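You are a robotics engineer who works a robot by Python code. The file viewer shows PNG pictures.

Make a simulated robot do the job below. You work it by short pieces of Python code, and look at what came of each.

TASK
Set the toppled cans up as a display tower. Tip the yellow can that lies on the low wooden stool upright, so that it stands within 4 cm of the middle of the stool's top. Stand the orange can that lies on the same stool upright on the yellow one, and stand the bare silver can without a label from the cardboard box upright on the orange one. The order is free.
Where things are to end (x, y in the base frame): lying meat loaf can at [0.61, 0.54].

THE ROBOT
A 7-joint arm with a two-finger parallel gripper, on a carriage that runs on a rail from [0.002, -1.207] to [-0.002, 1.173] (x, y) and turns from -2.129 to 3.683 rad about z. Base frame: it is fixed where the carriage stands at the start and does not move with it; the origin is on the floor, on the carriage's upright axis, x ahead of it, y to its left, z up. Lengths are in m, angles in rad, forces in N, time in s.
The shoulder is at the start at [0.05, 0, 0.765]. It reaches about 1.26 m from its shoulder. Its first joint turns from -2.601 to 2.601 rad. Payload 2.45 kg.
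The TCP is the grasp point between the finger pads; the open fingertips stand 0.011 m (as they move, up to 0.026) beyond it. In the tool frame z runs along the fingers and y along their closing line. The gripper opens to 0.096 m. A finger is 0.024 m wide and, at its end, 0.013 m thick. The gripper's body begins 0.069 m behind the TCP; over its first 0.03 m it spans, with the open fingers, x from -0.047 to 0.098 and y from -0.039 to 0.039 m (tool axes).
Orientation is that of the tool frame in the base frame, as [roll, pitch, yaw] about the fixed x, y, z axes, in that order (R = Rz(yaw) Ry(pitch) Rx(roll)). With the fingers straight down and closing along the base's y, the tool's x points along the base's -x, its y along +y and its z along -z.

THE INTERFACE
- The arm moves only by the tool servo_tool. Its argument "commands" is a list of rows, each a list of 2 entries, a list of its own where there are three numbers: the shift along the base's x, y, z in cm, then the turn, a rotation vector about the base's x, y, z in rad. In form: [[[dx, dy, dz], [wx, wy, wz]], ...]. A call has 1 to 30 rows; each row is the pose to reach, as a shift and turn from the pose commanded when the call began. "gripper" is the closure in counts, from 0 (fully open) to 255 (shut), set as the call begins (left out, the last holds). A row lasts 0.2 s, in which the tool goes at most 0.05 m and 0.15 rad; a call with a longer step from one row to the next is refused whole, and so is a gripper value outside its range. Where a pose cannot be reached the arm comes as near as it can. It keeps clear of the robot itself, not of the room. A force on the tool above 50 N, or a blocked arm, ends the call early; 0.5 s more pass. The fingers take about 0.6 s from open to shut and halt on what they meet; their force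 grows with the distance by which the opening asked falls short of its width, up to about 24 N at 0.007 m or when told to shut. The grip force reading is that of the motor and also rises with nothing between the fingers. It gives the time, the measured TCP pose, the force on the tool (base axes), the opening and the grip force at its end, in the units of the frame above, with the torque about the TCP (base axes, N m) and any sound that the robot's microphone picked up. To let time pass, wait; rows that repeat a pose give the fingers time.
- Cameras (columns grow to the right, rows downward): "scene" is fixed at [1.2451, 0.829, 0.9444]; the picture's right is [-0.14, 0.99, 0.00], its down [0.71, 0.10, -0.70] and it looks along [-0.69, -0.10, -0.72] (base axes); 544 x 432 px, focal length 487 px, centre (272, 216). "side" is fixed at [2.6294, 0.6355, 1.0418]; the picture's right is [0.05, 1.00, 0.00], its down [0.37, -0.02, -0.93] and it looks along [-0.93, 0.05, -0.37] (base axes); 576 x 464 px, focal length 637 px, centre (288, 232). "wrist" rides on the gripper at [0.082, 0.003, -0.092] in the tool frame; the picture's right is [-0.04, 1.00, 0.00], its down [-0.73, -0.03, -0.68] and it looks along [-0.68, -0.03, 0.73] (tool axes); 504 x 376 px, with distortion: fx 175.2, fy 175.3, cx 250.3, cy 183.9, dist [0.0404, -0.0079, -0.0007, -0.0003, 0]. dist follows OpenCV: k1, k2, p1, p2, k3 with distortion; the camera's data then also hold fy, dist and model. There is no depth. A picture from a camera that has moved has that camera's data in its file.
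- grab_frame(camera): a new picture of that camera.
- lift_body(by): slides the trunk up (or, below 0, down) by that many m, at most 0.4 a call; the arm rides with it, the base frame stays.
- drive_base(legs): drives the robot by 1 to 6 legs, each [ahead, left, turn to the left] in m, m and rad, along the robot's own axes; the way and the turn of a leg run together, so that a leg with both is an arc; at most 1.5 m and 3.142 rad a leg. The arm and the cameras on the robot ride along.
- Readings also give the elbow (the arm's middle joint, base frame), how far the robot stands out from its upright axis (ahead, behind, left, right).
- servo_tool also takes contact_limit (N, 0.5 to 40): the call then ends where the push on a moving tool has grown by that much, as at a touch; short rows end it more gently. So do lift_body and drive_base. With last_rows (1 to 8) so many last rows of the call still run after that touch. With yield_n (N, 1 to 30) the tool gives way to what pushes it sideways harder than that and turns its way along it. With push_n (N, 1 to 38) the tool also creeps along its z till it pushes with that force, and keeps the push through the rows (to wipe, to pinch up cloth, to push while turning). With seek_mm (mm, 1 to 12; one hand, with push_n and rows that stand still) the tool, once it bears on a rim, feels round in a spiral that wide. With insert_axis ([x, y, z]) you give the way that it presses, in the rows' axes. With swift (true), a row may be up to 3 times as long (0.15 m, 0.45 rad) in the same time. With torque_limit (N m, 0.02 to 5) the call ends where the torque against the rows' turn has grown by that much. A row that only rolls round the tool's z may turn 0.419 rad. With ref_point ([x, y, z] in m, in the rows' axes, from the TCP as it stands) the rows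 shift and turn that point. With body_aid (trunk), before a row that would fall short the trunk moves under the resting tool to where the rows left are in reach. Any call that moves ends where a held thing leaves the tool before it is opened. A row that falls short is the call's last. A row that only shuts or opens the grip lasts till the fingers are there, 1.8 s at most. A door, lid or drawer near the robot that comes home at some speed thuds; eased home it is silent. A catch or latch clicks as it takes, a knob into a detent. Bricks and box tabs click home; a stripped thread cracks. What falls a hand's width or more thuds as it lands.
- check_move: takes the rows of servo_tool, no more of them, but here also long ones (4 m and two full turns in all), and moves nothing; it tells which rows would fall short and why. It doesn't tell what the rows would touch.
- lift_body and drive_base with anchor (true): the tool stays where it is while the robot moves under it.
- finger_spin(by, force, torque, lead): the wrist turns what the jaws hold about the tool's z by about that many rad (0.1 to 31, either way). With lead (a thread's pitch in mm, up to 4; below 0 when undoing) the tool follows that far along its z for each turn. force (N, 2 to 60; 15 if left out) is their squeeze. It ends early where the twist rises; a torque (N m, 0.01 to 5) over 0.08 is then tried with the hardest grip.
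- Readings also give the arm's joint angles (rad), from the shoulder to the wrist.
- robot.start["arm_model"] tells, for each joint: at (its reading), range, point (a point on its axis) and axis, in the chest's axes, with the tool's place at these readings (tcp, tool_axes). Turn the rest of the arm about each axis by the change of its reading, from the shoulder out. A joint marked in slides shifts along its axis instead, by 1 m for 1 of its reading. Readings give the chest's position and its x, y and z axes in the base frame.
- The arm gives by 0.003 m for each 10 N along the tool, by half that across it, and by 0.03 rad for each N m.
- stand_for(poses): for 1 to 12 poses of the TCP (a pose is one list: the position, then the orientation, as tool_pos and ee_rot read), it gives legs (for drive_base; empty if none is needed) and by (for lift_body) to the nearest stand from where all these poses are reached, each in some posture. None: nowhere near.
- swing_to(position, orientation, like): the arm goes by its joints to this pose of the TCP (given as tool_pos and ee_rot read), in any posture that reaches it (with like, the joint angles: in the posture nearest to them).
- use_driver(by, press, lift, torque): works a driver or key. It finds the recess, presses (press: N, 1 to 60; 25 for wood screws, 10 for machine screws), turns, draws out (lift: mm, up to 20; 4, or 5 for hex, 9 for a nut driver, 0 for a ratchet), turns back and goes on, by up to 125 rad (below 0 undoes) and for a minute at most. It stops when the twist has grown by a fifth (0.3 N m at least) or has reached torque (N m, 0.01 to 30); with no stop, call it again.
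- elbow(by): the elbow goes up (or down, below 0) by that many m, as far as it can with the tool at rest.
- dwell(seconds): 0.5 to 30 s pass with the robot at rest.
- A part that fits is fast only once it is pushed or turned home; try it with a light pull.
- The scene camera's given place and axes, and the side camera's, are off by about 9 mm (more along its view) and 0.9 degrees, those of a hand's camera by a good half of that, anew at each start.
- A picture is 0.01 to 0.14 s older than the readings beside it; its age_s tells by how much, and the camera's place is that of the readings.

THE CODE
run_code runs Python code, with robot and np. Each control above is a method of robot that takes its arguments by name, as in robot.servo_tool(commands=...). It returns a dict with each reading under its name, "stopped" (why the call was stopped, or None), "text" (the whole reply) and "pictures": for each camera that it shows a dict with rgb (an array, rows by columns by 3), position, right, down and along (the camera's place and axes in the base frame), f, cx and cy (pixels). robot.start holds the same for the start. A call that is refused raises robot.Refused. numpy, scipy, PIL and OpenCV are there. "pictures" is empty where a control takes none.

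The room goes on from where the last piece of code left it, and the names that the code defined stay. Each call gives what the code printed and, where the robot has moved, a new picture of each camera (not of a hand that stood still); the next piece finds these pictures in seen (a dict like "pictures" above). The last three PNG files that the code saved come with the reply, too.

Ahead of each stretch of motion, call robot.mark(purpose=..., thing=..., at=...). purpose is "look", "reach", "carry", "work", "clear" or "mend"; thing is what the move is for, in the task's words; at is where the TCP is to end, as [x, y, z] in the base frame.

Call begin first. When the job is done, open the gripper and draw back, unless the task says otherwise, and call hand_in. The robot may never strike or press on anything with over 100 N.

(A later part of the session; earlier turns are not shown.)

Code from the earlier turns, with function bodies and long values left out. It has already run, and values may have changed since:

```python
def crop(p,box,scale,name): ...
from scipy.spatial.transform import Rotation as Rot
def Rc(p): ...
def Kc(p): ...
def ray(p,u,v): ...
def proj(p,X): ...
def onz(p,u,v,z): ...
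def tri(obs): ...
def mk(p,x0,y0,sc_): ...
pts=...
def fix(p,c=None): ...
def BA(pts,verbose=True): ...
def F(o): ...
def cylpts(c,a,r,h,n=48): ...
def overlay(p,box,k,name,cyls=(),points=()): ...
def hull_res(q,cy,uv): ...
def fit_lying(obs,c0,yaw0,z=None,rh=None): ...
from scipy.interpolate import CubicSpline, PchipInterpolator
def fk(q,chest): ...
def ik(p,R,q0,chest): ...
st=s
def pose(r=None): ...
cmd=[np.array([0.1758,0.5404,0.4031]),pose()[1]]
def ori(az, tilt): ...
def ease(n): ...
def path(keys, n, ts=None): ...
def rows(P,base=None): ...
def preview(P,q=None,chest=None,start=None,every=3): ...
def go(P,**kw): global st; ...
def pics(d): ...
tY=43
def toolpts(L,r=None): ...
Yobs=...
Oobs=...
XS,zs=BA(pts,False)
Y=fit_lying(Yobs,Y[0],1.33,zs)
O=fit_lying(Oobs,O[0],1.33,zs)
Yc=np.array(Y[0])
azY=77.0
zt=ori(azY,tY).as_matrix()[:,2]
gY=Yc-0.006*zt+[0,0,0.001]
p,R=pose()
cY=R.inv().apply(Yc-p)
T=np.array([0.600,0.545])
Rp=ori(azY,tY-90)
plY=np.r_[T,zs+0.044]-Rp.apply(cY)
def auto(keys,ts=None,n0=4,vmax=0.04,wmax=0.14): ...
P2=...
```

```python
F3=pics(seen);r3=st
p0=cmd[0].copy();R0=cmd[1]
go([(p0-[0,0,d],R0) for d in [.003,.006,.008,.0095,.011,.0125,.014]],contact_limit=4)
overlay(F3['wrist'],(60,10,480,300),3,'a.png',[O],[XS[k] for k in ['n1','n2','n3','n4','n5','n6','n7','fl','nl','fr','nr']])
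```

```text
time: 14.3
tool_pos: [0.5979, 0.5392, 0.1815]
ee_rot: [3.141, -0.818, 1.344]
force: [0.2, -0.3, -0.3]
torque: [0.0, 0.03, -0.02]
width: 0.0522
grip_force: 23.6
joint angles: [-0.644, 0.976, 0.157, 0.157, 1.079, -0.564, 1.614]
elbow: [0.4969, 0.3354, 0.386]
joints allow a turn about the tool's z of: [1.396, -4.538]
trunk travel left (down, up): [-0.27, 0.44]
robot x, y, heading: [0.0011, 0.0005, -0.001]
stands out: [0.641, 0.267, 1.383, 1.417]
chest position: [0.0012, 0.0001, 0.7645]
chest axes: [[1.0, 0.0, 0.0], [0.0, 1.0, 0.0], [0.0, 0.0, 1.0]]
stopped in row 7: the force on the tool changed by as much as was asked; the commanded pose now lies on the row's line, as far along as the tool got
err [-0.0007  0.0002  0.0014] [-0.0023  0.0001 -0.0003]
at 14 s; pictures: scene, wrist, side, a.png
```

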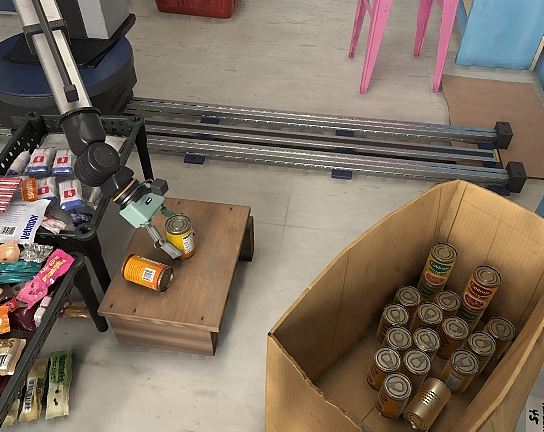

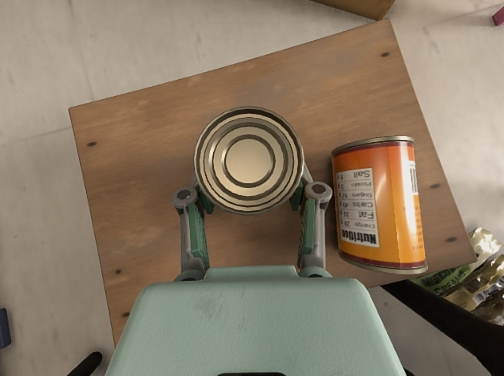

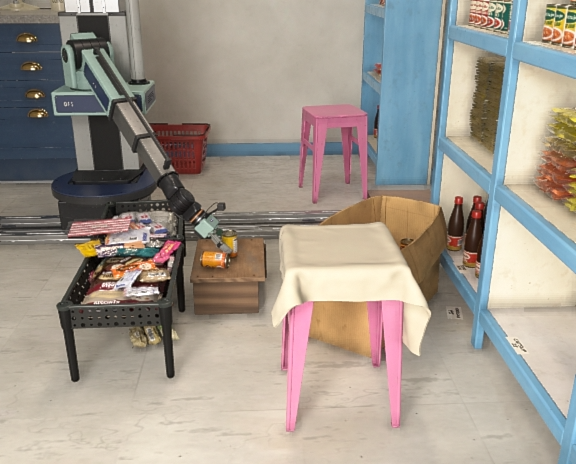

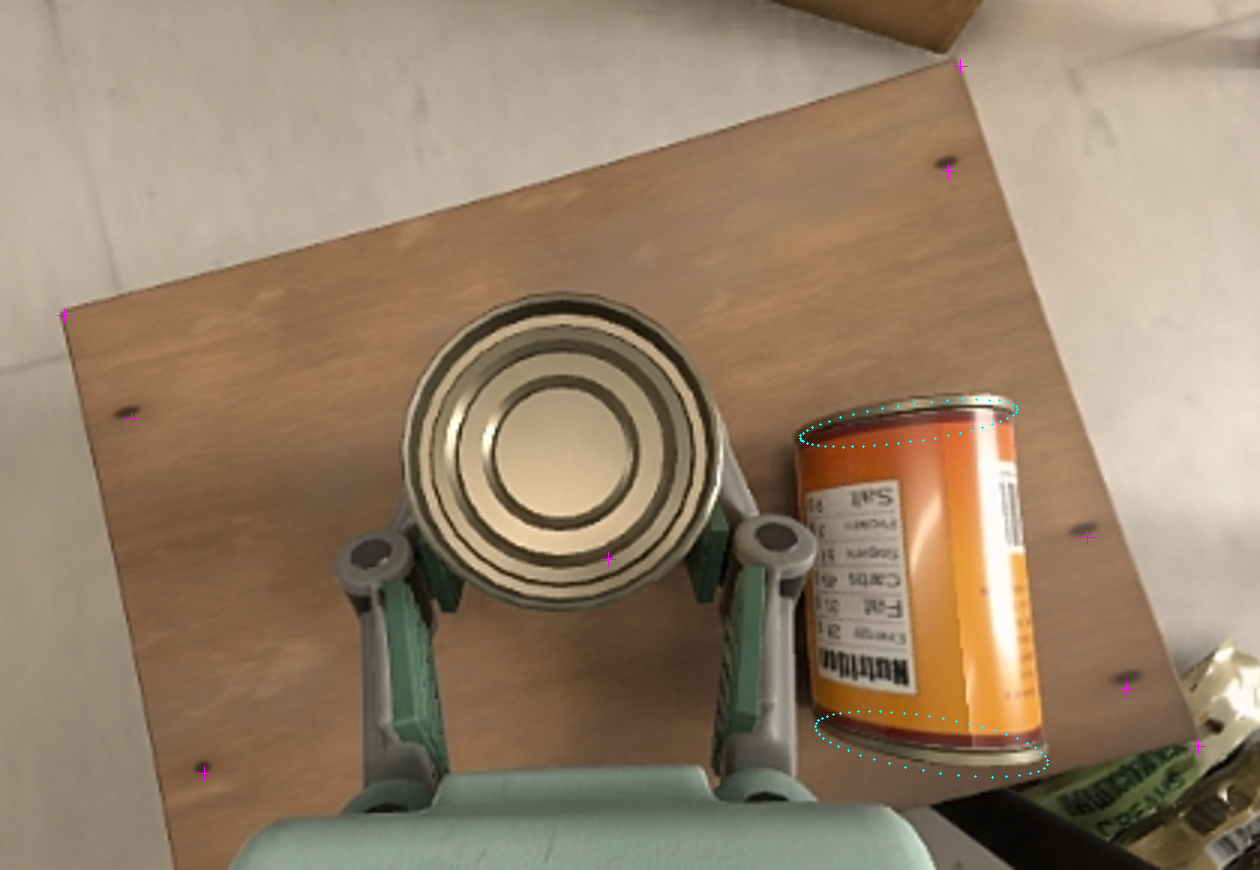

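```python
F4=pics(seen);r4=st
W=mk(F3['wrist'],60,10,3)
for n,q in dict(n3=(127,412),n2=(203,768),n5=(946,163),n7=(1084,529),n6=(1127,678),fr=(60,311),nr=(957,58)).items(): pts[n]['o'].append(W(*q))
XS,zs=BA(pts)
Oobs.append([W(*q) for q in [(797,437),(850,410),(920,396),(990,393),(1016,403),(1029,570),(1048,748),(1020,766),(950,765),(870,748),(815,720),(803,570)]])
O=fit_lying(Oobs,O[0],1.33,zs)
Oc=np.array(O[0]);azO=float(np.degrees(np.arctan2(O[1][1],O[1][0])));tO=-20
zt=ori(azO,tO).as_matrix()[:,2];gO=Oc-0.006*zt;preO=gO-0.055*zt
back=cmd[0]-0.078*cmd[1].as_matrix()[:,2]
print(back,preO,gO)
P3=auto([(*cmd[0],77,-47),(*back,77,-45),((back[0]+preO[0])/2,back[1]-.011,back[2]+.012,76.5,-33),(*preO,azO,tO)],[0,.4,.68,1],n0=14)
q=preview(P3,every=1)
for az in (130,150,170):
    Rp=ori(az,tO+90);pl=np.r_[T,0.272]
    print(az,np.round(ik(pl,Rp,[-1,1,.2,.2,-.9,-1.2,2],np.array(st['chest position'])),2))
```

```text
fl [0.4421 0.4211 0.1401] [ 0.1  0.3  0.1 -0.1 -0.4  0.1 -0.1  0.1]
fr [0.4393 0.6614 0.1389] [-0.2 -0.  -0.7 -0.7 -0.1  0.  -0.1 -0.   0.1 -0.1]
nr [0.7706 0.6629 0.1392] [-0.1 -0.   0.5 -0.9  0.2 -0.1  0.1  0.1]
nl [0.7709 0.4228 0.1395] [-0.1  0.   0.  -0.4  0.2 -0.1]
n1 [0.4563 0.4537 0.1406] [-0.   0.1  0.  -0.1]
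n2 [0.4564 0.4923 0.1405] [-0.1  0.1 -0.2 -0.1 -0.  -0.1]
n3 [0.456  0.6182 0.1407] [-0.1 -0.1 -0.1  0.3 -0.2 -0.   0.2  0.1]
n4 [0.6067 0.527  0.1406] [-0.   0.2  0.1 -0.2 -0.   0. ]
n5 [0.7554 0.6271 0.1402] [ 0.2 -0.1 -0.1  0.1  0.1  0.1  0.1  0.1]
n6 [0.7564 0.4454 0.1405] [-0.   0.1  0.2  0.  -0.   0.1]
n7 [0.7595 0.4941 0.1407] [ 0.   0.1  0.2  0.  -0.2 -0.2  0.1 -0. ]
tile [0.3577 0.7345 0.0003] [ 0.1  0.  -0.1 -0. ]
rk1 [0.2801 0.3441 0.2402] [ 0.2  0.2 -0.1  0.  -0.2 -0.2]
rk2 [0.3014 0.0819 0.2403] [-0. -0.  0. -0.]
rk3 [0.6573 0.376  0.2406] [ 0.1  0.1  0.3 -0.1 -2.2 -0.4]
pl1 [0.1368 0.4293 0.0171] [-0.5 -0.1  0.3 -0.1]
pl2 [0.1338 0.8721 0.0149] [-0.2  0.1  0.1  0. ]
leg1 [-0.3395  0.9269  0.    ] [ 0.  -0.  -0.   0.1]
leg2 [-0.5935  0.8733  0.0001] [ 0.3  0.  -0.4  0. ]
leg3 [-0.6513  1.1323  0.    ] [ 0.1 -0.  -0.1  0.1]
shelf [-0.6217  1.2834  0.    ] [-0.1 -0.   0.2  0. ]
sb [0.7566 0.6381 0.0006] [ 0.1 -0.1 -0.1  0.4]
sb2 [0.757  0.4278 0.0002] [-0.1 -0.1  0.3  0.3]
boxc [0.467  1.0927 0.3063] [-0.2 -0.   0.3 -0.1]
tipL [0.177  0.4832 0.3908] [-0.  -0.2  0.4  0.2]
tipR [0.1774 0.5931 0.392 ] [ 0.2 -0.3 -0.1  0.6]
tip1 [0.6106 0.6229 0.2247] [ 0.4 -0.2 -0.5  0.4]
{'scene': array([ 0.0039,  0.0007,  0.0027, -0.007 ,  0.0034,  0.0128]), 'wrist': array([-0.0016,  0.0008, -0.0058, -0.0019, -0.0015, -0.0079]), 'side': array([ 0.0049, -0.0042, -0.0008,  0.0059, -0.0005,  0.0021])} stool z 0.14018097616716177
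[0.6864 0.4994 0.167  1.3343 0.0261 0.0876] 76.44961986820826 0.9297310092057387
[0.5851 0.4837 0.2348] [0.6815 0.4791 0.2243] [0.6859 0.4974 0.1726]
0 [0.595  0.5328 0.1876] wrist [0.5593 0.3785 0.3353] [-0.64  0.98  0.15  0.15  1.08 -0.57  1.61]
1 [0.5915 0.5237 0.1962] wrist [0.5559 0.3696 0.3441] [-0.63  0.98  0.15  0.15  1.07 -0.57  1.61]
2 [0.5883 0.5128 0.2065] wrist [0.5529 0.3592 0.355 ] [-0.62  0.98  0.14  0.14  1.06 -0.58  1.62]
3 [0.5862 0.5015 0.2173] wrist [0.5509 0.3487 0.3669] [-0.61  0.99  0.13  0.13  1.04 -0.6   1.63]
4 [0.5852 0.4911 0.2274] wrist [0.5503 0.3399 0.3784] [-0.6   1.    0.13  0.13  1.01 -0.61  1.65]
5 [0.5851 0.4836 0.235 ] wrist [0.5506 0.3344 0.3882] [-0.59  1.01  0.12  0.12  0.98 -0.62  1.68]
6 [0.5954 0.4781 0.2409] wrist [0.5624 0.3368 0.4017] [-0.58  1.04  0.13  0.13  0.87 -0.65  1.77]
7 [0.6165 0.474  0.2454] wrist [0.5863 0.347  0.4182] [-0.58  1.07  0.13  0.13  0.7  -0.7   1.92]
8 [0.635  0.4727 0.2468] wrist [0.6078 0.3595 0.4294] [-0.57  1.1   0.14  0.14  0.57 -0.76  2.03]
9 [0.6487 0.4731 0.2445] wrist [0.6242 0.3711 0.434 ] [-0.57  1.12  0.15  0.15  0.48 -0.8   2.1 ]
10 [0.6604 0.4741 0.2397] wrist [0.6383 0.3823 0.4347] [-0.58  1.13  0.16  0.16  0.42 -0.84  2.15]
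11 [0.6698 0.4757 0.2339] wrist [0.6497 0.3925 0.4329] [-0.58  1.14  0.16  0.16  0.36 -0.87  2.19]
12 [0.6768 0.4775 0.2284] wrist [0.6584 0.401  0.4302] [-0.58  1.14  0.17  0.17  0.33 -0.89  2.22]
13 [0.6815 0.4791 0.2243] wrist [0.6641 0.4071 0.4278] [-0.59  1.14  0.17  0.17  0.3  -0.9   2.23]
max step [np.float64(0.021957370239361784), 0.08734110420866815]
130 [-1.03  1.1   0.23  0.23 -1.11 -1.69  2.13]
150 [-1.05  1.06  0.2   0.2  -1.26 -1.4   2.06]
170 [-1.03  1.02  0.17  0.17 -1.44 -1.09  2.03]
at 14 s; pictures: none, as the robot has not moved
```

```python
robot.mark(purpose='clear',thing='yellow can',at=[float(v) for v in back])
go([tuple(cmd)],gripper=55)
assert st['width']>0.07
go(auto([(*cmd[0],77,-47),(*back,77,-45)],n0=5))
assert not st['stopped']
robot.mark(purpose='reach',thing='orange can',at=[float(v) for v in gO])
P3=auto([(*back,77,-45),((back[0]+preO[0])/2,back[1]-.011,back[2]+.012,76.5,-31),(*preO,azO,tO),(*gO,azO,tO)],[0,.3,.6,1],n0=14)
go(P3)
```

```text
time: 15.3
tool_pos: [0.5979, 0.5392, 0.1816]
ee_rot: [3.141, -0.818, 1.344]
force: [1.2, -0.8, -0.4]
mean force: [0.16, 0.03, -0.09]
torque: [0.01, -0.01, 0.0]
width: 0.0753
grip_force: 0.0
joint angles: [-0.644, 0.976, 0.157, 0.157, 1.079, -0.564, 1.614]
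elbow: [0.4969, 0.3354, 0.386]
joints allow a turn about the tool's z of: [1.396, -4.538]
trunk travel left (down, up): [-0.27, 0.44]
robot x, y, heading: [0.0011, 0.0005, -0.001]
stands out: [0.652, 0.267, 1.383, 1.417]
chest position: [0.0012, 0.0001, 0.7645]
chest axes: [[1.0, 0.0, 0.0], [0.0, 1.0, 0.0], [0.0, 0.0, 1.0]]
err [0.     0.     0.0001] [0. 0. 0.]
time: 16.8
tool_pos: [0.5858, 0.4819, 0.2359]
ee_rot: [3.138, -0.792, 1.347]
force: [0.9, 0.4, -1.0]
torque: [0.0, 0.03, 0.02]
width: 0.0753
grip_force: 0.0
joint angles: [-0.585, 1.009, 0.124, 0.124, 0.993, -0.625, 1.658]
elbow: [0.478, 0.2856, 0.4434]
joints allow a turn about the tool's z of: [1.222, -4.538]
trunk travel left (down, up): [-0.27, 0.44]
robot x, y, heading: [0.0011, 0.0005, -0.001]
stands out: [0.639, 0.267, 1.383, 1.417]
chest position: [0.0012, 0.0001, 0.7645]
chest axes: [[1.0, 0.0, 0.0], [0.0, 1.0, 0.0], [0.0, 0.0, 1.0]]
err [ 0.0007 -0.0018  0.0011] [ 0.0059 -0.0039  0.0005]
time: 19.9
tool_pos: [0.6876, 0.4963, 0.1732]
ee_rot: [3.139, -0.353, 1.338]
force: [-0.7, 0.1, -0.8]
torque: [0.02, -0.03, 0.01]
width: 0.0753
grip_force: 0.0
joint angles: [-0.6, 1.094, 0.194, 0.194, 0.311, -0.85, 2.225]
elbow: [0.5965, 0.3773, 0.4214]
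joints allow a turn about the tool's z of: [0.698, -5.236]
trunk travel left (down, up): [-0.27, 0.44]
robot x, y, heading: [0.0011, 0.0005, -0.001]
stands out: [0.745, 0.267, 1.383, 1.417]
chest position: [0.0012, 0.0001, 0.7645]
chest axes: [[1.0, 0.0, 0.0], [0.0, 1.0, 0.0], [0.0, 0.0, 1.0]]
err [ 0.0017 -0.0011  0.0006] [ 0.0033 -0.0033  0.0028]
at 20 s; pictures: scene, wrist, side
```

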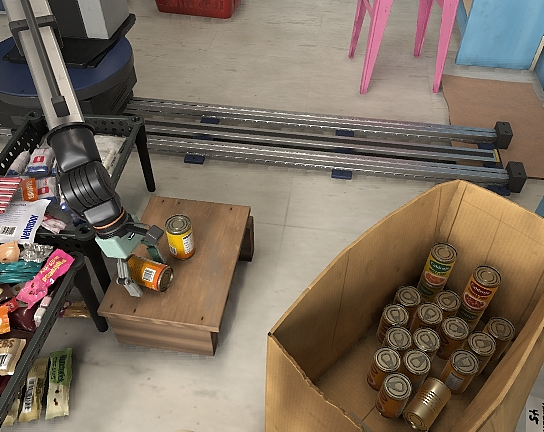

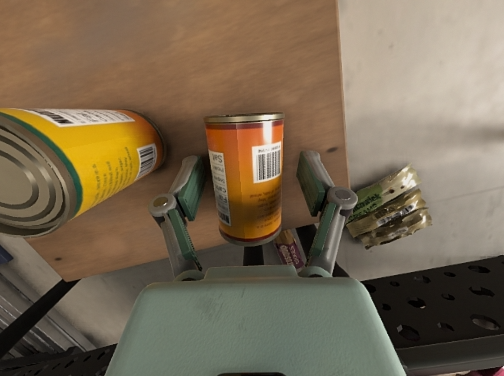

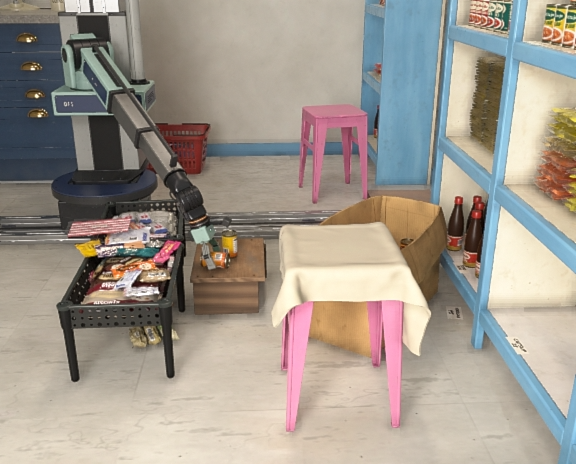

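```python
F5=pics(seen);r5=st
go([tuple(cmd)],gripper=255)
F6=pics({k:robot.grab_frame(camera=k)['pictures'][k] for k in ('wrist','scene','side')});r6=st
Yst=([0.5995,0.545,zs+0.044],[0,0,1],0.0263,0.088)
overlay(F6['wrist'],(0,80,370,280),4,'a.png',[O,Yst])
overlay(F6['scene'],(110,200,220,300),9,'b.png',[O,Yst])
overlay(F4['wrist'],(170,90,340,230),6,'c.png',[Yst])
```

```text
time: 21.1
tool_pos: [0.6875, 0.4961, 0.173]
ee_rot: [3.139, -0.353, 1.338]
force: [0.6, 0.7, 0.3]
mean force: [-0.31, -0.01, 0.01]
torque: [0.01, 0.03, -0.03]
width: 0.0524
grip_force: 23.9
joint angles: [-0.6, 1.093, 0.194, 0.194, 0.311, -0.85, 2.225]
elbow: [0.5969, 0.3734, 0.4227]
joints allow a turn about the tool's z of: [0.698, -5.236]
trunk travel left (down, up): [-0.27, 0.44]
robot x, y, heading: [0.0011, 0.0005, -0.001]
stands out: [0.733, 0.267, 1.383, 1.417]
chest position: [0.0012, 0.0001, 0.7645]
chest axes: [[1.0, 0.0, 0.0], [0.0, 1.0, 0.0], [0.0, 0.0, 1.0]]
err [ 0.0016 -0.0013  0.0004] [ 0.0033 -0.0033  0.0028]
at 21 s; pictures: scene, wrist, side, a.png, b.png, c.png
```

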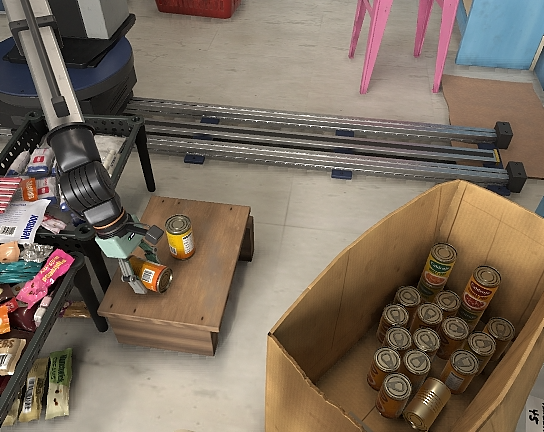

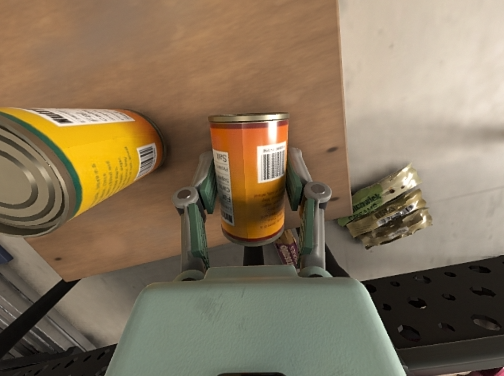

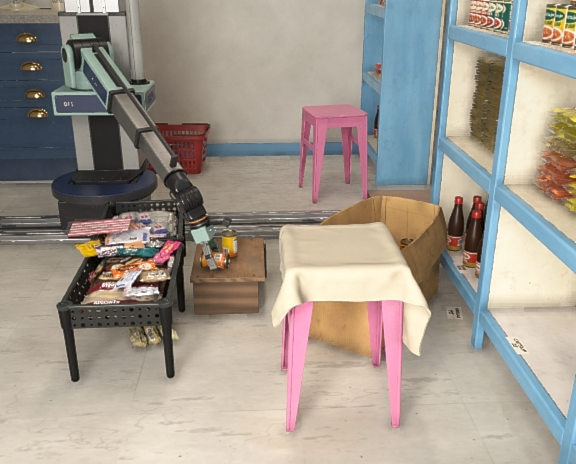

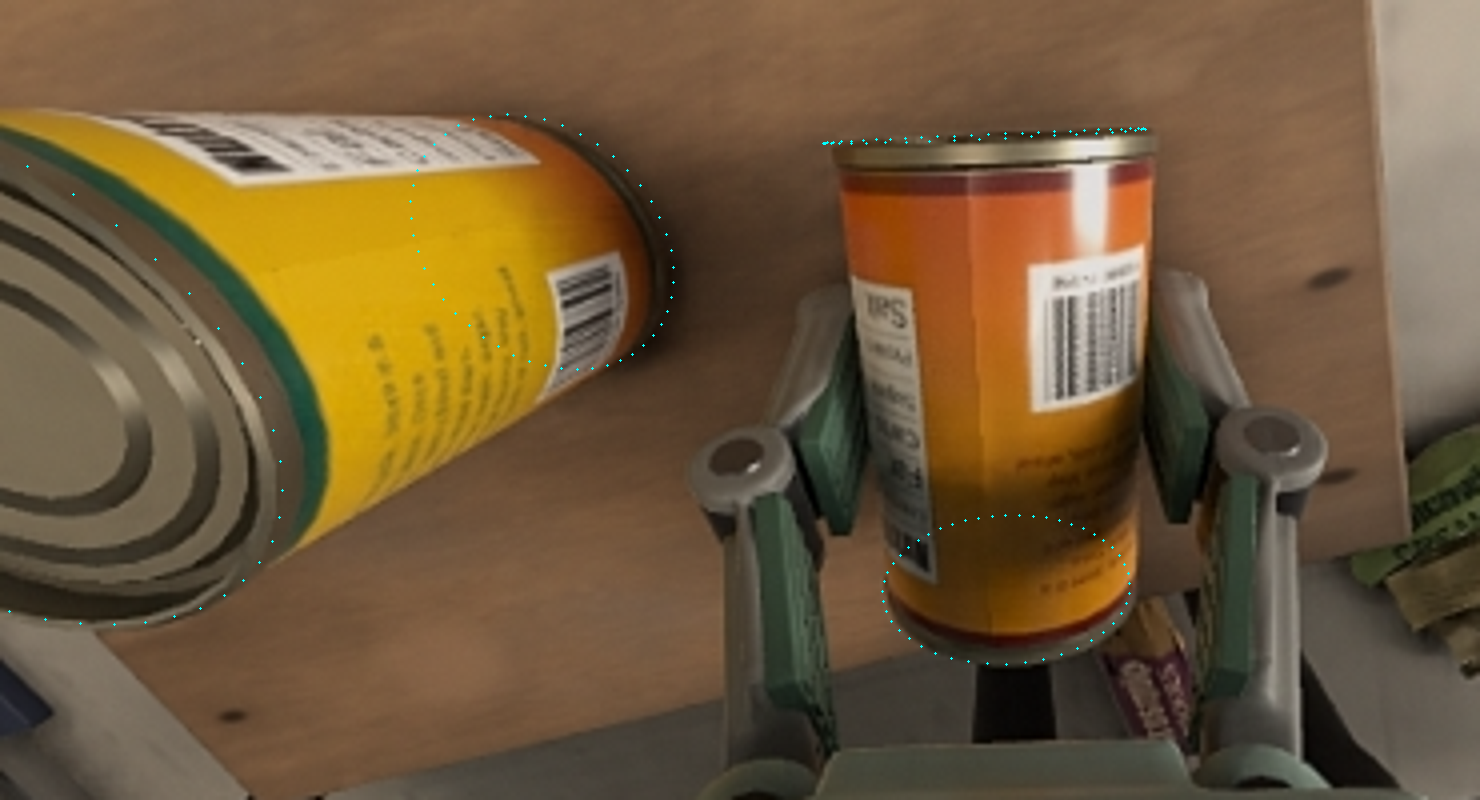

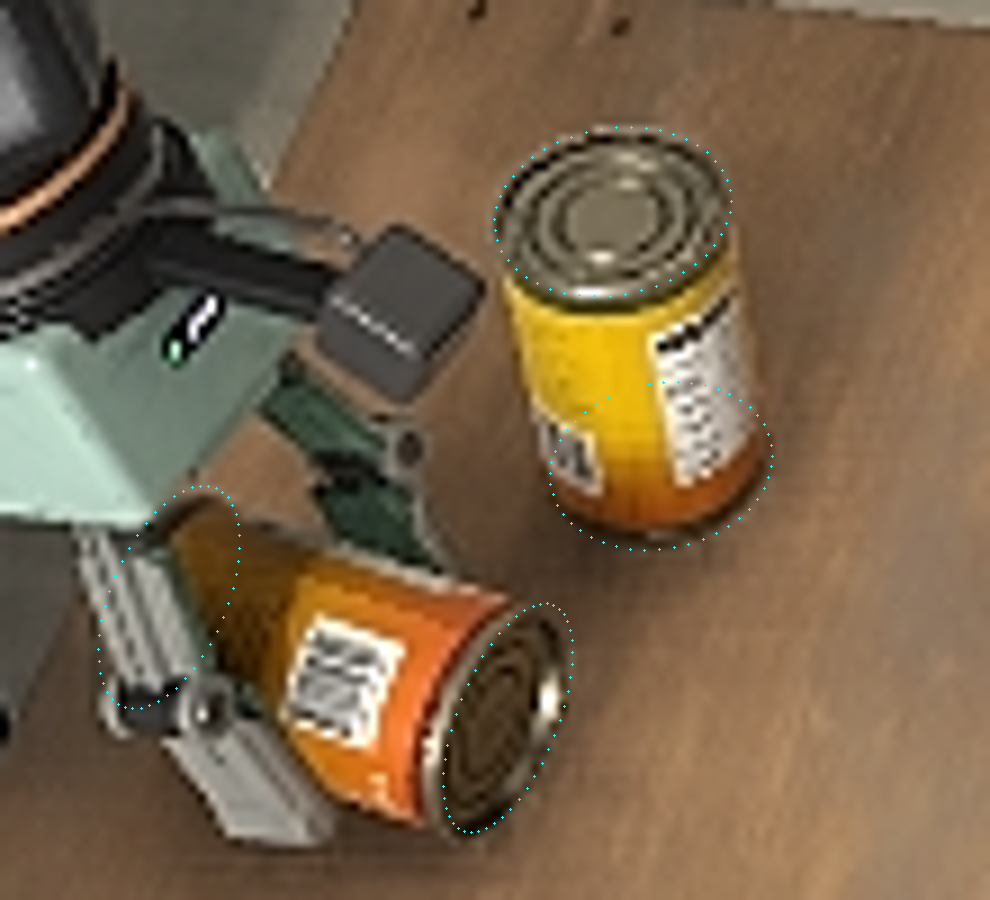

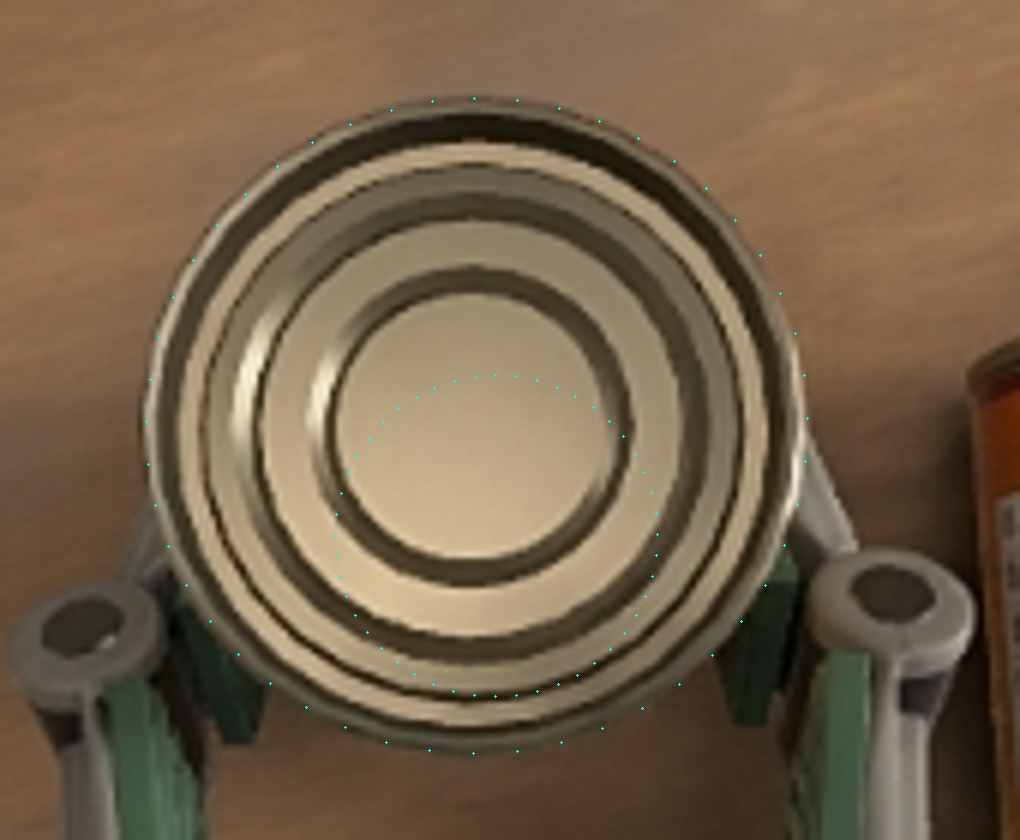

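```python
def boxpts(x,y,z,d=0.004):
    g=[np.linspace(a,b,max(2,int(abs(b-a)/d)+1)) for a,b in (x,y,z)]
    return np.array(np.meshgrid(*g)).reshape(3,-1).T
def hand(w):
    h=w/2;yk=h+.0143;tip=.026-(.048-np.sqrt(.048**2-(yk-.027)**2));zk=tip-.047;D={}
    for sg in (1,-1):
        L=[]
        for u in np.linspace(0,1,16):
            L.append(boxpts((-.012,.012),(sg*h,sg*(h+.013+.006*u)),(tip-.047*u,)*2,.002))
            y=yk+(.027-yk)*u;z=zk+(-.07-zk)*u
            L.append(boxpts((-.012,.012),(sg*(y-.008),sg*(y+.006)),(z,z)))
        for t in np.linspace(0,6.28,16): L.append(boxpts((-.013,.013),(sg*(yk+.0075*np.cos(t)),)*2,(zk+.0075*np.sin(t),)*2))
        D['f%+d'%sg]=np.vstack(L)
    D['body']=np.vstack([boxpts((-.031,.031),(-.039,.039),(-.13,-.069),.008),boxpts((-.05,-.03),(-.016,.016),(-.125,-.088),.008)])
    D['cam']=boxpts((.07,.108),(-.014,.018),(-.12,-.078),.008)
    return D
def sdf_cyl(X,cy):
    c,a,r,h=cy;a=np.array(a,float)/np.linalg.norm(a);d=X-np.array(c);t=d@a
    q=np.c_[np.linalg.norm(d-np.outer(t,a),axis=1)-r,np.abs(t)-h/2]
    return np.minimum(q.max(1),0)+np.linalg.norm(np.maximum(q,0),axis=1)
p,R=pose();cO=R.inv().apply(Oc-p);cO[1]=0;aO=R.inv().apply(-np.array(O[1]));aO[1]=0
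tilt_up=np.degrees(np.arctan2(-aO[0],-aO[2]));print(cO,aO,tilt_up)
Yst=([0.5992,0.545,zs+0.044],[0,0,1],0.0263,0.088)
azP=150;Rp=ori(azP,tilt_up);print('up',Rp.apply(aO))
plO=np.array(Yst[0])+[0,0,.088]-Rp.apply(cO)
P4=auto([(*cmd[0],azO,tO),(gO[0]-.002,gO[1]+.002,.268,azO+8,tO+20),(plO[0]+.018,plO[1]-.01,plO[2]+.036,azP-12,tilt_up-11),(*(plO+[0,0,.008]),azP,tilt_up)],[0,.28,.75,1])
preview(P4)
H=hand(.052);H['can']=np.vstack(cylpts(cO,aO,.0263,.088)+cylpts(cO,aO,.0263,.03))
cl={k:np.round([sdf_cyl(p+R.apply(v),Yst).min() for p,R in P4],3) for k,v in H.items()}
for k in cl: print(k,cl[k].min() if k!='can' else cl[k])
ck=robot.check_move(commands=rows(P4))['text'];print(ck)
if ck.startswith('every') and min(v.min() for v in cl.values())>0.006:
    robot.mark(purpose='carry',thing='orange can',at=[float(v) for v in plO]);go(P4)
```

```text
[0.0006 0.     0.0067] [-0.9383  0.     -0.3457] 69.77413622427903
up [ 0. -0.  1.]
Traceback (most recent call last):
  File "code18", line 27, in <module>
    P4=auto([(*cmd[0],azO,tO),(gO[0]-.002,gO[1]+.002,.268,azO+8,tO+20),(plO[0]+.018,plO[1]-.01,plO[2]+.036,azP-12,tilt_up-11),(*(plO+[0,0,.008]),azP,tilt_up)],[0,.28,.75,1])
  File "code13", line 6, in auto
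    raise ValueError('too long')
ValueError: too long
at 21 s; pictures: none, as the robot has not moved
```

```python
def flow(keys,ts=None,vmax=0.035,wmax=0.14,ramp=(2.5,3.5),orif=None):
    orif=orif or (lambda v:ori(v[3],v[4]))
    K=np.array(keys,float);ts=np.linspace(0,1,len(K)) if ts is None else ts
    f=PchipInterpolator(ts,K);u=np.linspace(0,1,400);V=f(u);Rs=Rot.concatenate([orif(v) for v in V])
    d=((np.linalg.norm(np.diff(V[:,:3],axis=0),axis=1)/vmax)**3+((Rs[1:]*Rs[:-1].inv()).magnitude()/wmax)**3)**(1/3)
    S=np.r_[0,np.cumsum(d)];n=max(3,int(np.ceil(S[-1]+sum(ramp)/2)))
    t=np.linspace(0,n,50*n+1);v=np.minimum(1,np.minimum(t/ramp[0]+.05,(n-t)/ramp[1]+.05));c=np.r_[0,np.cumsum(v[1:])];c*=S[-1]/c[-1]
    W=f(np.interp(c[50::50],S,u));return [(w[:3],orif(w)) for w in W]
P4=flow([(*cmd[0],azO,tO),(gO[0]-.002,gO[1]+.002,.268,azO+8,tO+20),(plO[0]+.018,plO[1]-.01,plO[2]+.036,azP-12,tilt_up-11),(*(plO+[0,0,.008]),azP,tilt_up)],[0,.28,.75,1],vmax=.028)
preview(P4)
H=hand(.052);H['can']=np.vstack(cylpts(cO,aO,.0263,.088)+cylpts(cO,aO,.0263,.03))
cl={k:np.round([sdf_cyl(p+R.apply(v),Yst).min() for p,R in P4],3) for k,v in H.items()}
for k in cl: print(k,cl[k].min() if k!='can' else cl[k])
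ck=robot.check_move(commands=rows(P4))['text'];print(ck)
if ck.startswith('every') and min(v.min() for v in cl.values())>0.006:
    robot.mark(purpose='carry',thing='orange can',at=[float(v) for v in plO]);go(P4)
```

```text
0 [0.6859 0.4974 0.1792] wrist [0.6692 0.4281 0.3837] [-0.61  1.1   0.19  0.19  0.29 -0.87  2.25]
3 [0.685  0.4983 0.2437] wrist [0.6797 0.4672 0.4579] [-0.64  1.2   0.19  0.19  0.11 -1.09  2.33]
6 [0.6776 0.503  0.281 ] wrist [0.6768 0.5404 0.4944] [-0.71  1.25  0.2   0.2  -0.14 -1.37  2.3 ]
9 [0.6582 0.5135 0.2956] wrist [0.631  0.6076 0.4888] [-0.81  1.25  0.21  0.21 -0.4  -1.51  2.18]
12 [0.6357 0.5254 0.3056] wrist [0.5578 0.6509 0.4639] [-0.91  1.22  0.21  0.21 -0.69 -1.54  2.06]
15 [0.612  0.538  0.3111] wrist [0.4745 0.662  0.4235] [-1.    1.16  0.2   0.2  -1.01 -1.49  2.  ]
18 [0.5952 0.5473 0.2876] wrist [0.4209 0.6508 0.3642] [-1.05  1.08  0.19  0.19 -1.24 -1.42  2.04]
19 [0.594  0.548  0.2831] wrist [0.418  0.6496 0.358 ] [-1.06  1.07  0.19  0.19 -1.25 -1.41  2.05]
max step [np.float64(0.024369227955314224), 0.1312835039396474]
f+1 0.035
f-1 0.025
body 0.043
cam 0.074
can [0.043 0.043 0.043 0.041 0.039 0.037 0.032 0.027 0.024 0.023 0.023 0.025
 0.027 0.029 0.031 0.032 0.029 0.021 0.012 0.008]
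would fall short: row 20 (row 20: the arm would meet the robot's body; short by 0.004 m and 0.017 rad; the last pose is in reach with the trunk moved by -0.05 m; with body_aid the robot looks for a place from which the rows are in reach)
at 21 s; pictures: scene, wrist, side
```

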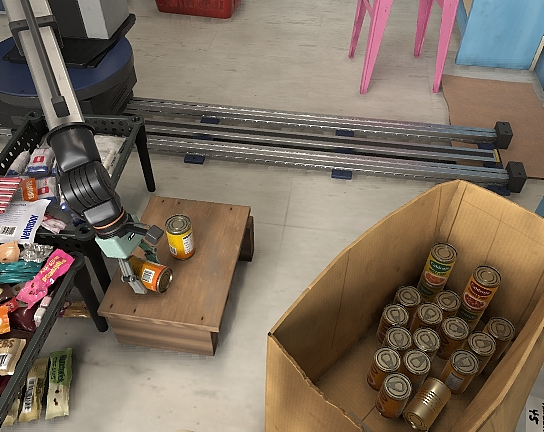

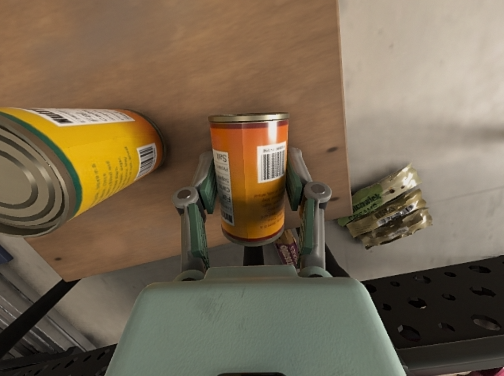

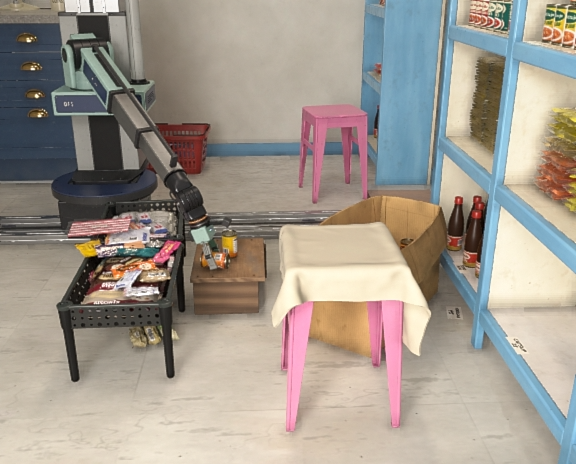

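```python
def planO(azP):
    Rp=ori(azP,tilt_up);plO=np.array(Yst[0])+[0,0,.088]-Rp.apply(cO)
    P=flow([(*cmd[0],azO,tO),(gO[0]-.002,gO[1]+.002,.268,azO+5,tO+20),(plO[0]+.018,plO[1]-.01,plO[2]+.036,azP-7,tilt_up-11),(*(plO+[0,0,.008]),azP,tilt_up)],[0,.28,.75,1],vmax=.028)
    return Rp,plO,P
for azP in (110,118,125,132,140):
    Rp,plO,P=planO(azP);Q=P+[(plO-[0,0,.006],Rp),(plO-0.07*Rp.as_matrix()[:,2]+[0,0,.01],Rp)]
    print(azP,np.round(ik(plO,Rp,[-1,1,.2,.2,-.9,-1.2,2],np.array(st['chest position'])),2),robot.check_move(commands=rows(Q))['text'][:260])
ch=np.array(st['chest position'])
for j1 in (-.8,-.6,-.45,-.3,0,.3,.6):
    ok=[]
    for j2 in (1.0,.95,.9,.85,.8):
        w=ch+[.05,0,0]+0.7*np.array([np.cos(-j1)*np.sin(j2),np.sin(-j1)*np.sin(j2),-np.cos(j2)])
        p=w-[0,0,.2166];R=ori(np.degrees(-j1)+90,0)
        ok.append(robot.check_move(commands=rows([(p+[0,0,.2],R),(p,R)]))['text'].startswith('every'))
    print(j1,ok)
```

```text
110 [-1.    1.13  0.26  0.26 -0.93 -1.95  2.26] every row is in reach
118 [-1.02  1.12  0.25  0.25 -1.   -1.85  2.2 ] every row is in reach
125 [-1.03  1.11  0.24  0.24 -1.06 -1.76  2.16] every row is in reach
132 [-1.04  1.1   0.23  0.23 -1.11 -1.67  2.12] every row is in reach
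140 [-1.05  1.08  0.21  0.21 -1.18 -1.56  2.09] every row is in reach
-0.8 [True, True, False, False, False]
-0.6 [True, True, True, True, False]
-0.45 [True, True, True, True, True]
-0.3 [True, True, True, True, True]
0 [True, True, True, True, True]
0.3 [True, True, True, True, True]
0.6 [True, True, True, True, False]
at 21 s; pictures: scene, wrist, side
```

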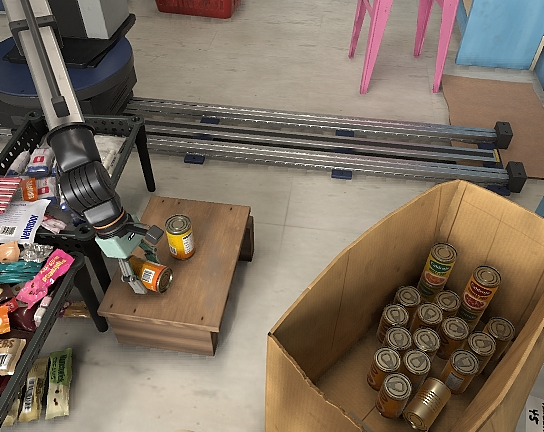

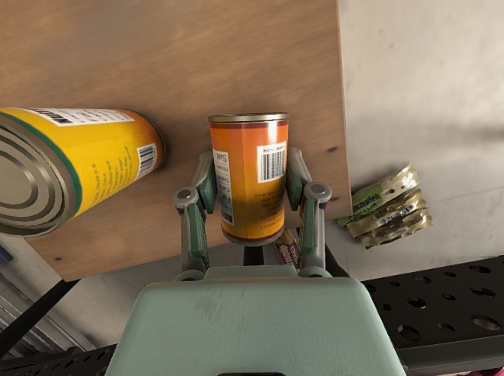

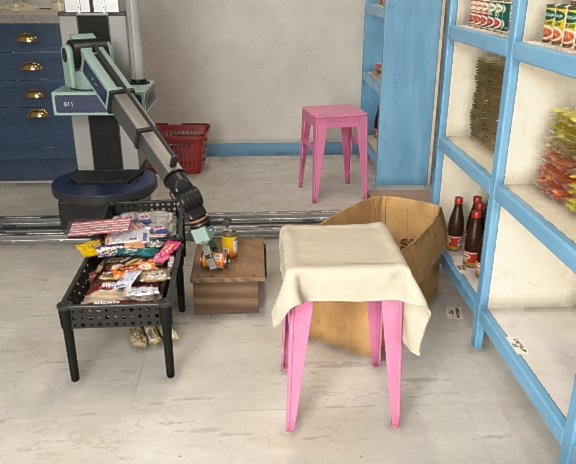

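```python
azP=125;Rp,plO,P4=planO(azP)
cl={k:np.round([sdf_cyl(p+R.apply(v),Yst).min() for p,R in P4],3) for k,v in H.items()}
print({k:v.min() for k,v in cl.items()})
assert min(v.min() for v in cl.values())>0.006
robot.mark(purpose='carry',thing='orange can',at=[float(v) for v in plO]);go(P4)
def snap(): return pics({k:robot.grab_frame(camera=k)['pictures'][k] for k in ('wrist','scene','side')})
F7=snap();r7=st
p,R=pose();Oh=(p+R.apply(cO),R.apply(aO),.0263,.088);print(Oh)
overlay(F7['wrist'],(160,0,340,270),4,'a.png',[Oh,Yst])
overlay(F7['scene'],(135,160,235,270),9,'b.png',[Oh,Yst])
overlay(F7['side'],(195,185,275,265),11,'c.png',[Oh,Yst])
```

```text
{'f+1': np.float64(0.035), 'f-1': np.float64(0.025), 'body': np.float64(0.043), 'cam': np.float64(0.074), 'can': np.float64(0.008)}
time: 25.1
tool_pos: [0.5962, 0.5486, 0.2828]
ee_rot: [-3.141, 1.214, 2.181]
force: [-0.3, 0.1, -1.3]
torque: [0.02, -0.03, 0.01]
width: 0.0524
grip_force: 23.3
joint angles: [-1.03, 1.117, 0.234, 0.234, -1.059, -1.763, 2.152]
elbow: [0.4337, 0.639, 0.4025]
joints allow a turn about the tool's z of: [0.873, -5.061]
trunk travel left (down, up): [-0.27, 0.44]
robot x, y, heading: [0.0011, 0.0005, -0.001]
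stands out: [0.642, 0.267, 1.383, 1.417]
chest position: [0.0013, 0.0002, 0.7646]
chest axes: [[1.0, 0.0, -0.0001], [0.0, 1.0, -0.0001], [0.0001, 0.0001, 1.0]]
err [ 0.0005 -0.0013 -0.0003] [ 0.003   0.0023 -0.0012]
(array([0.5996, 0.5437, 0.2799]), array([ 0.0023, -0.003 ,  1.    ]), 0.0263, 0.088)
at 25 s; pictures: scene, wrist, side, a.png, b.png, c.png
```

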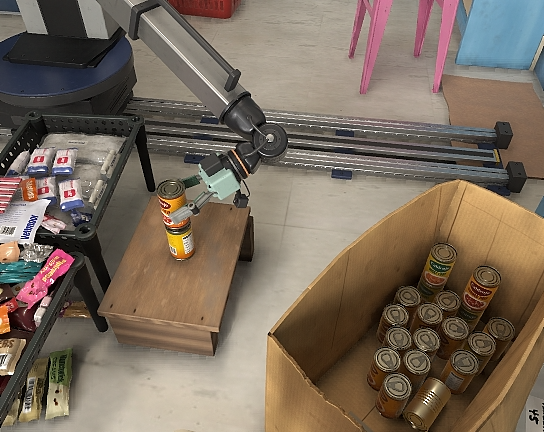

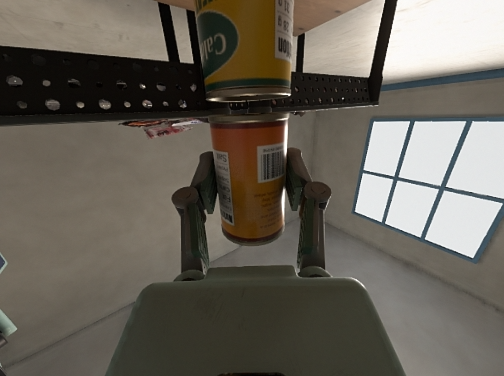

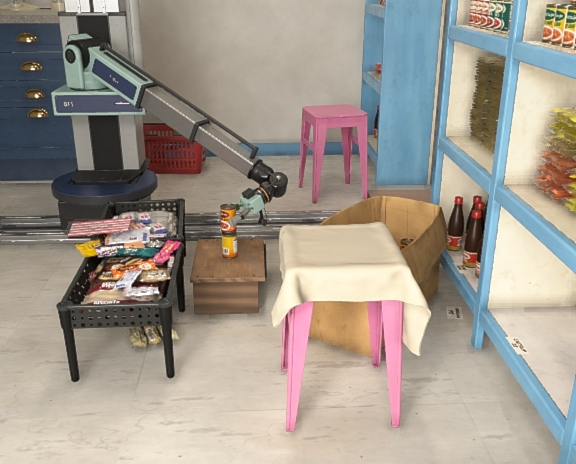

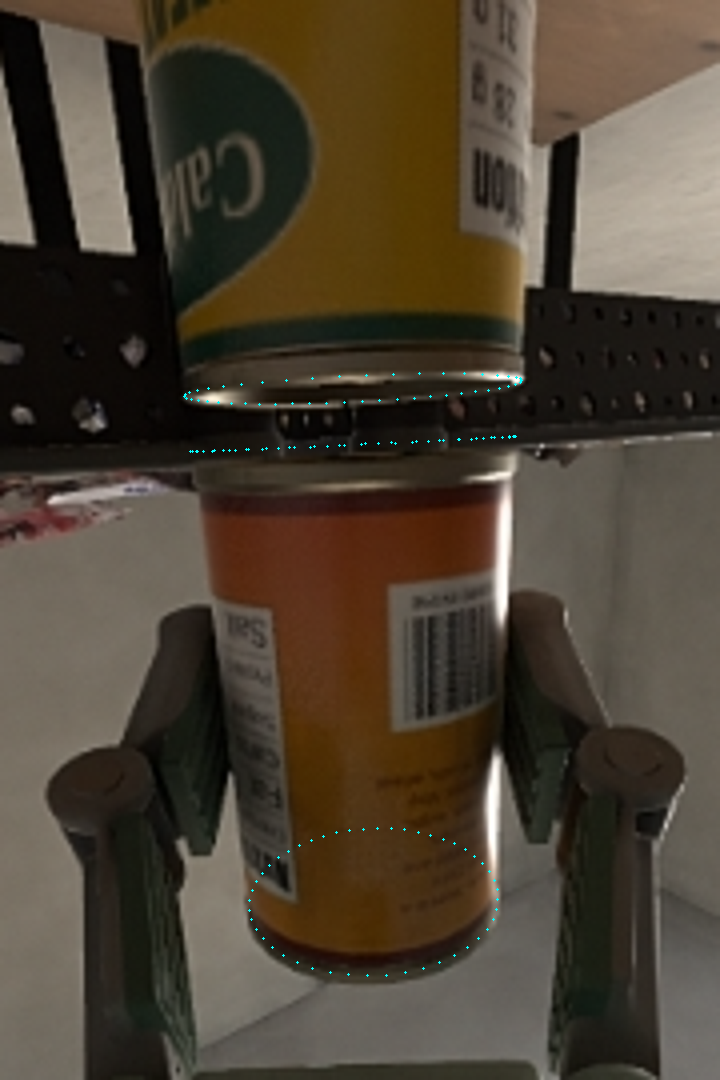

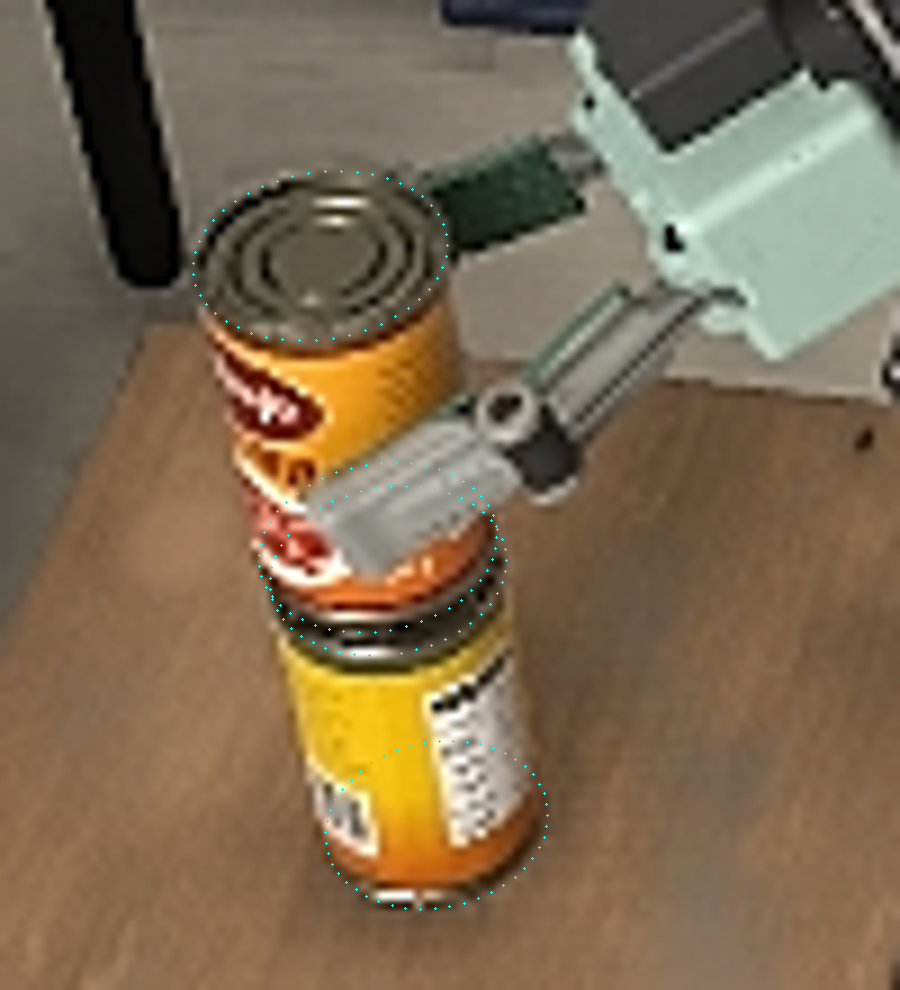

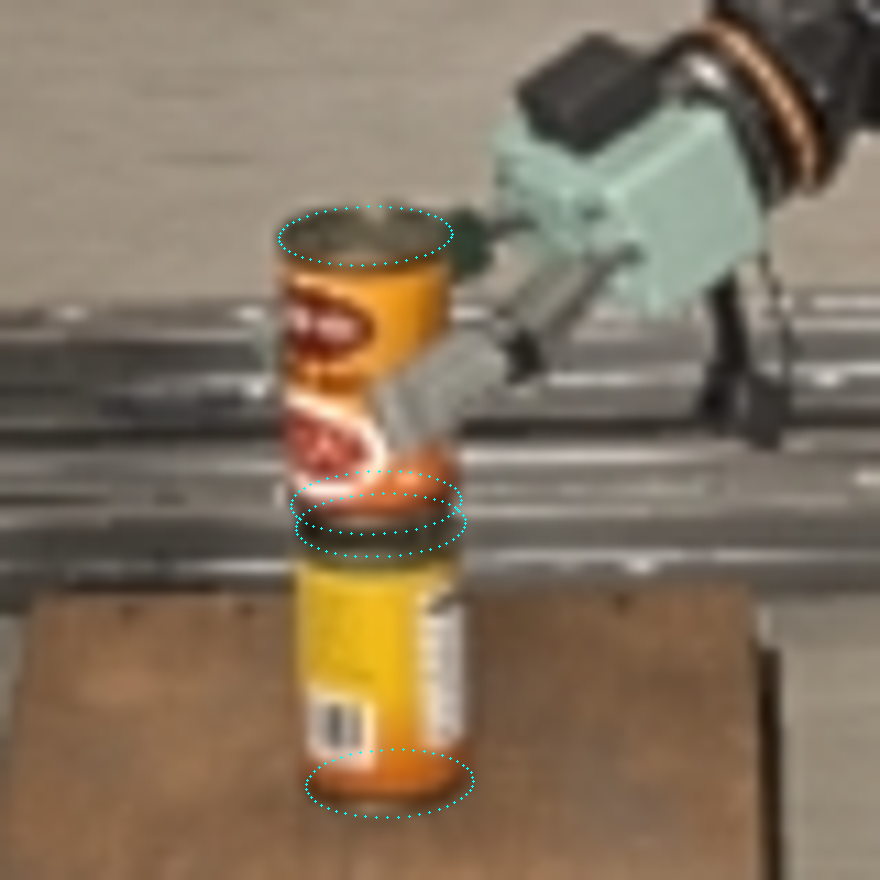

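```python
p0=cmd[0].copy();R0=cmd[1]
go([(p0+[-.0003,.0004,-d],R0) for d in [.003,.006,.008,.0092,.0102,.0112,.0122,.0132]],contact_limit=3)
F8=snap();r8=st
p,R=pose();Oh=(p+R.apply(cO),R.apply(aO),.0263,.088);print(Oh)
overlay(F8['wrist'],(160,0,340,270),4,'a.png',[Oh,Yst])
```

```text
time: 27.0
tool_pos: [0.5961, 0.5501, 0.2737]
ee_rot: [-3.138, 1.216, 2.185]
force: [0.6, -1.1, 0.5]
torque: [-0.08, 0.0, -0.01]
width: 0.0524
grip_force: 23.7
joint angles: [-1.031, 1.11, 0.236, 0.236, -1.058, -1.759, 2.157]
elbow: [0.4332, 0.6409, 0.3927]
joints allow a turn about the tool's z of: [0.698, -5.061]
trunk travel left (down, up): [-0.27, 0.44]
robot x, y, heading: [0.0011, 0.0005, -0.001]
stands out: [0.642, 0.267, 1.383, 1.417]
chest position: [0.0012, 0.0001, 0.7645]
chest axes: [[1.0, 0.0, 0.0], [0.0, 1.0, 0.0], [0.0, 0.0, 1.0]]
stopped in row 7: the force on the tool changed by as much as was asked; the commanded pose now lies on the row's line, as far along as the tool got
err [ 0.0007 -0.0002  0.0038] [ 0.0007  0.002  -0.    ]
(array([0.5996, 0.5452, 0.2708]), array([ 0.002 , -0.0007,  1.    ]), 0.0263, 0.088)
at 27 s; pictures: scene, wrist, side, a.png
```

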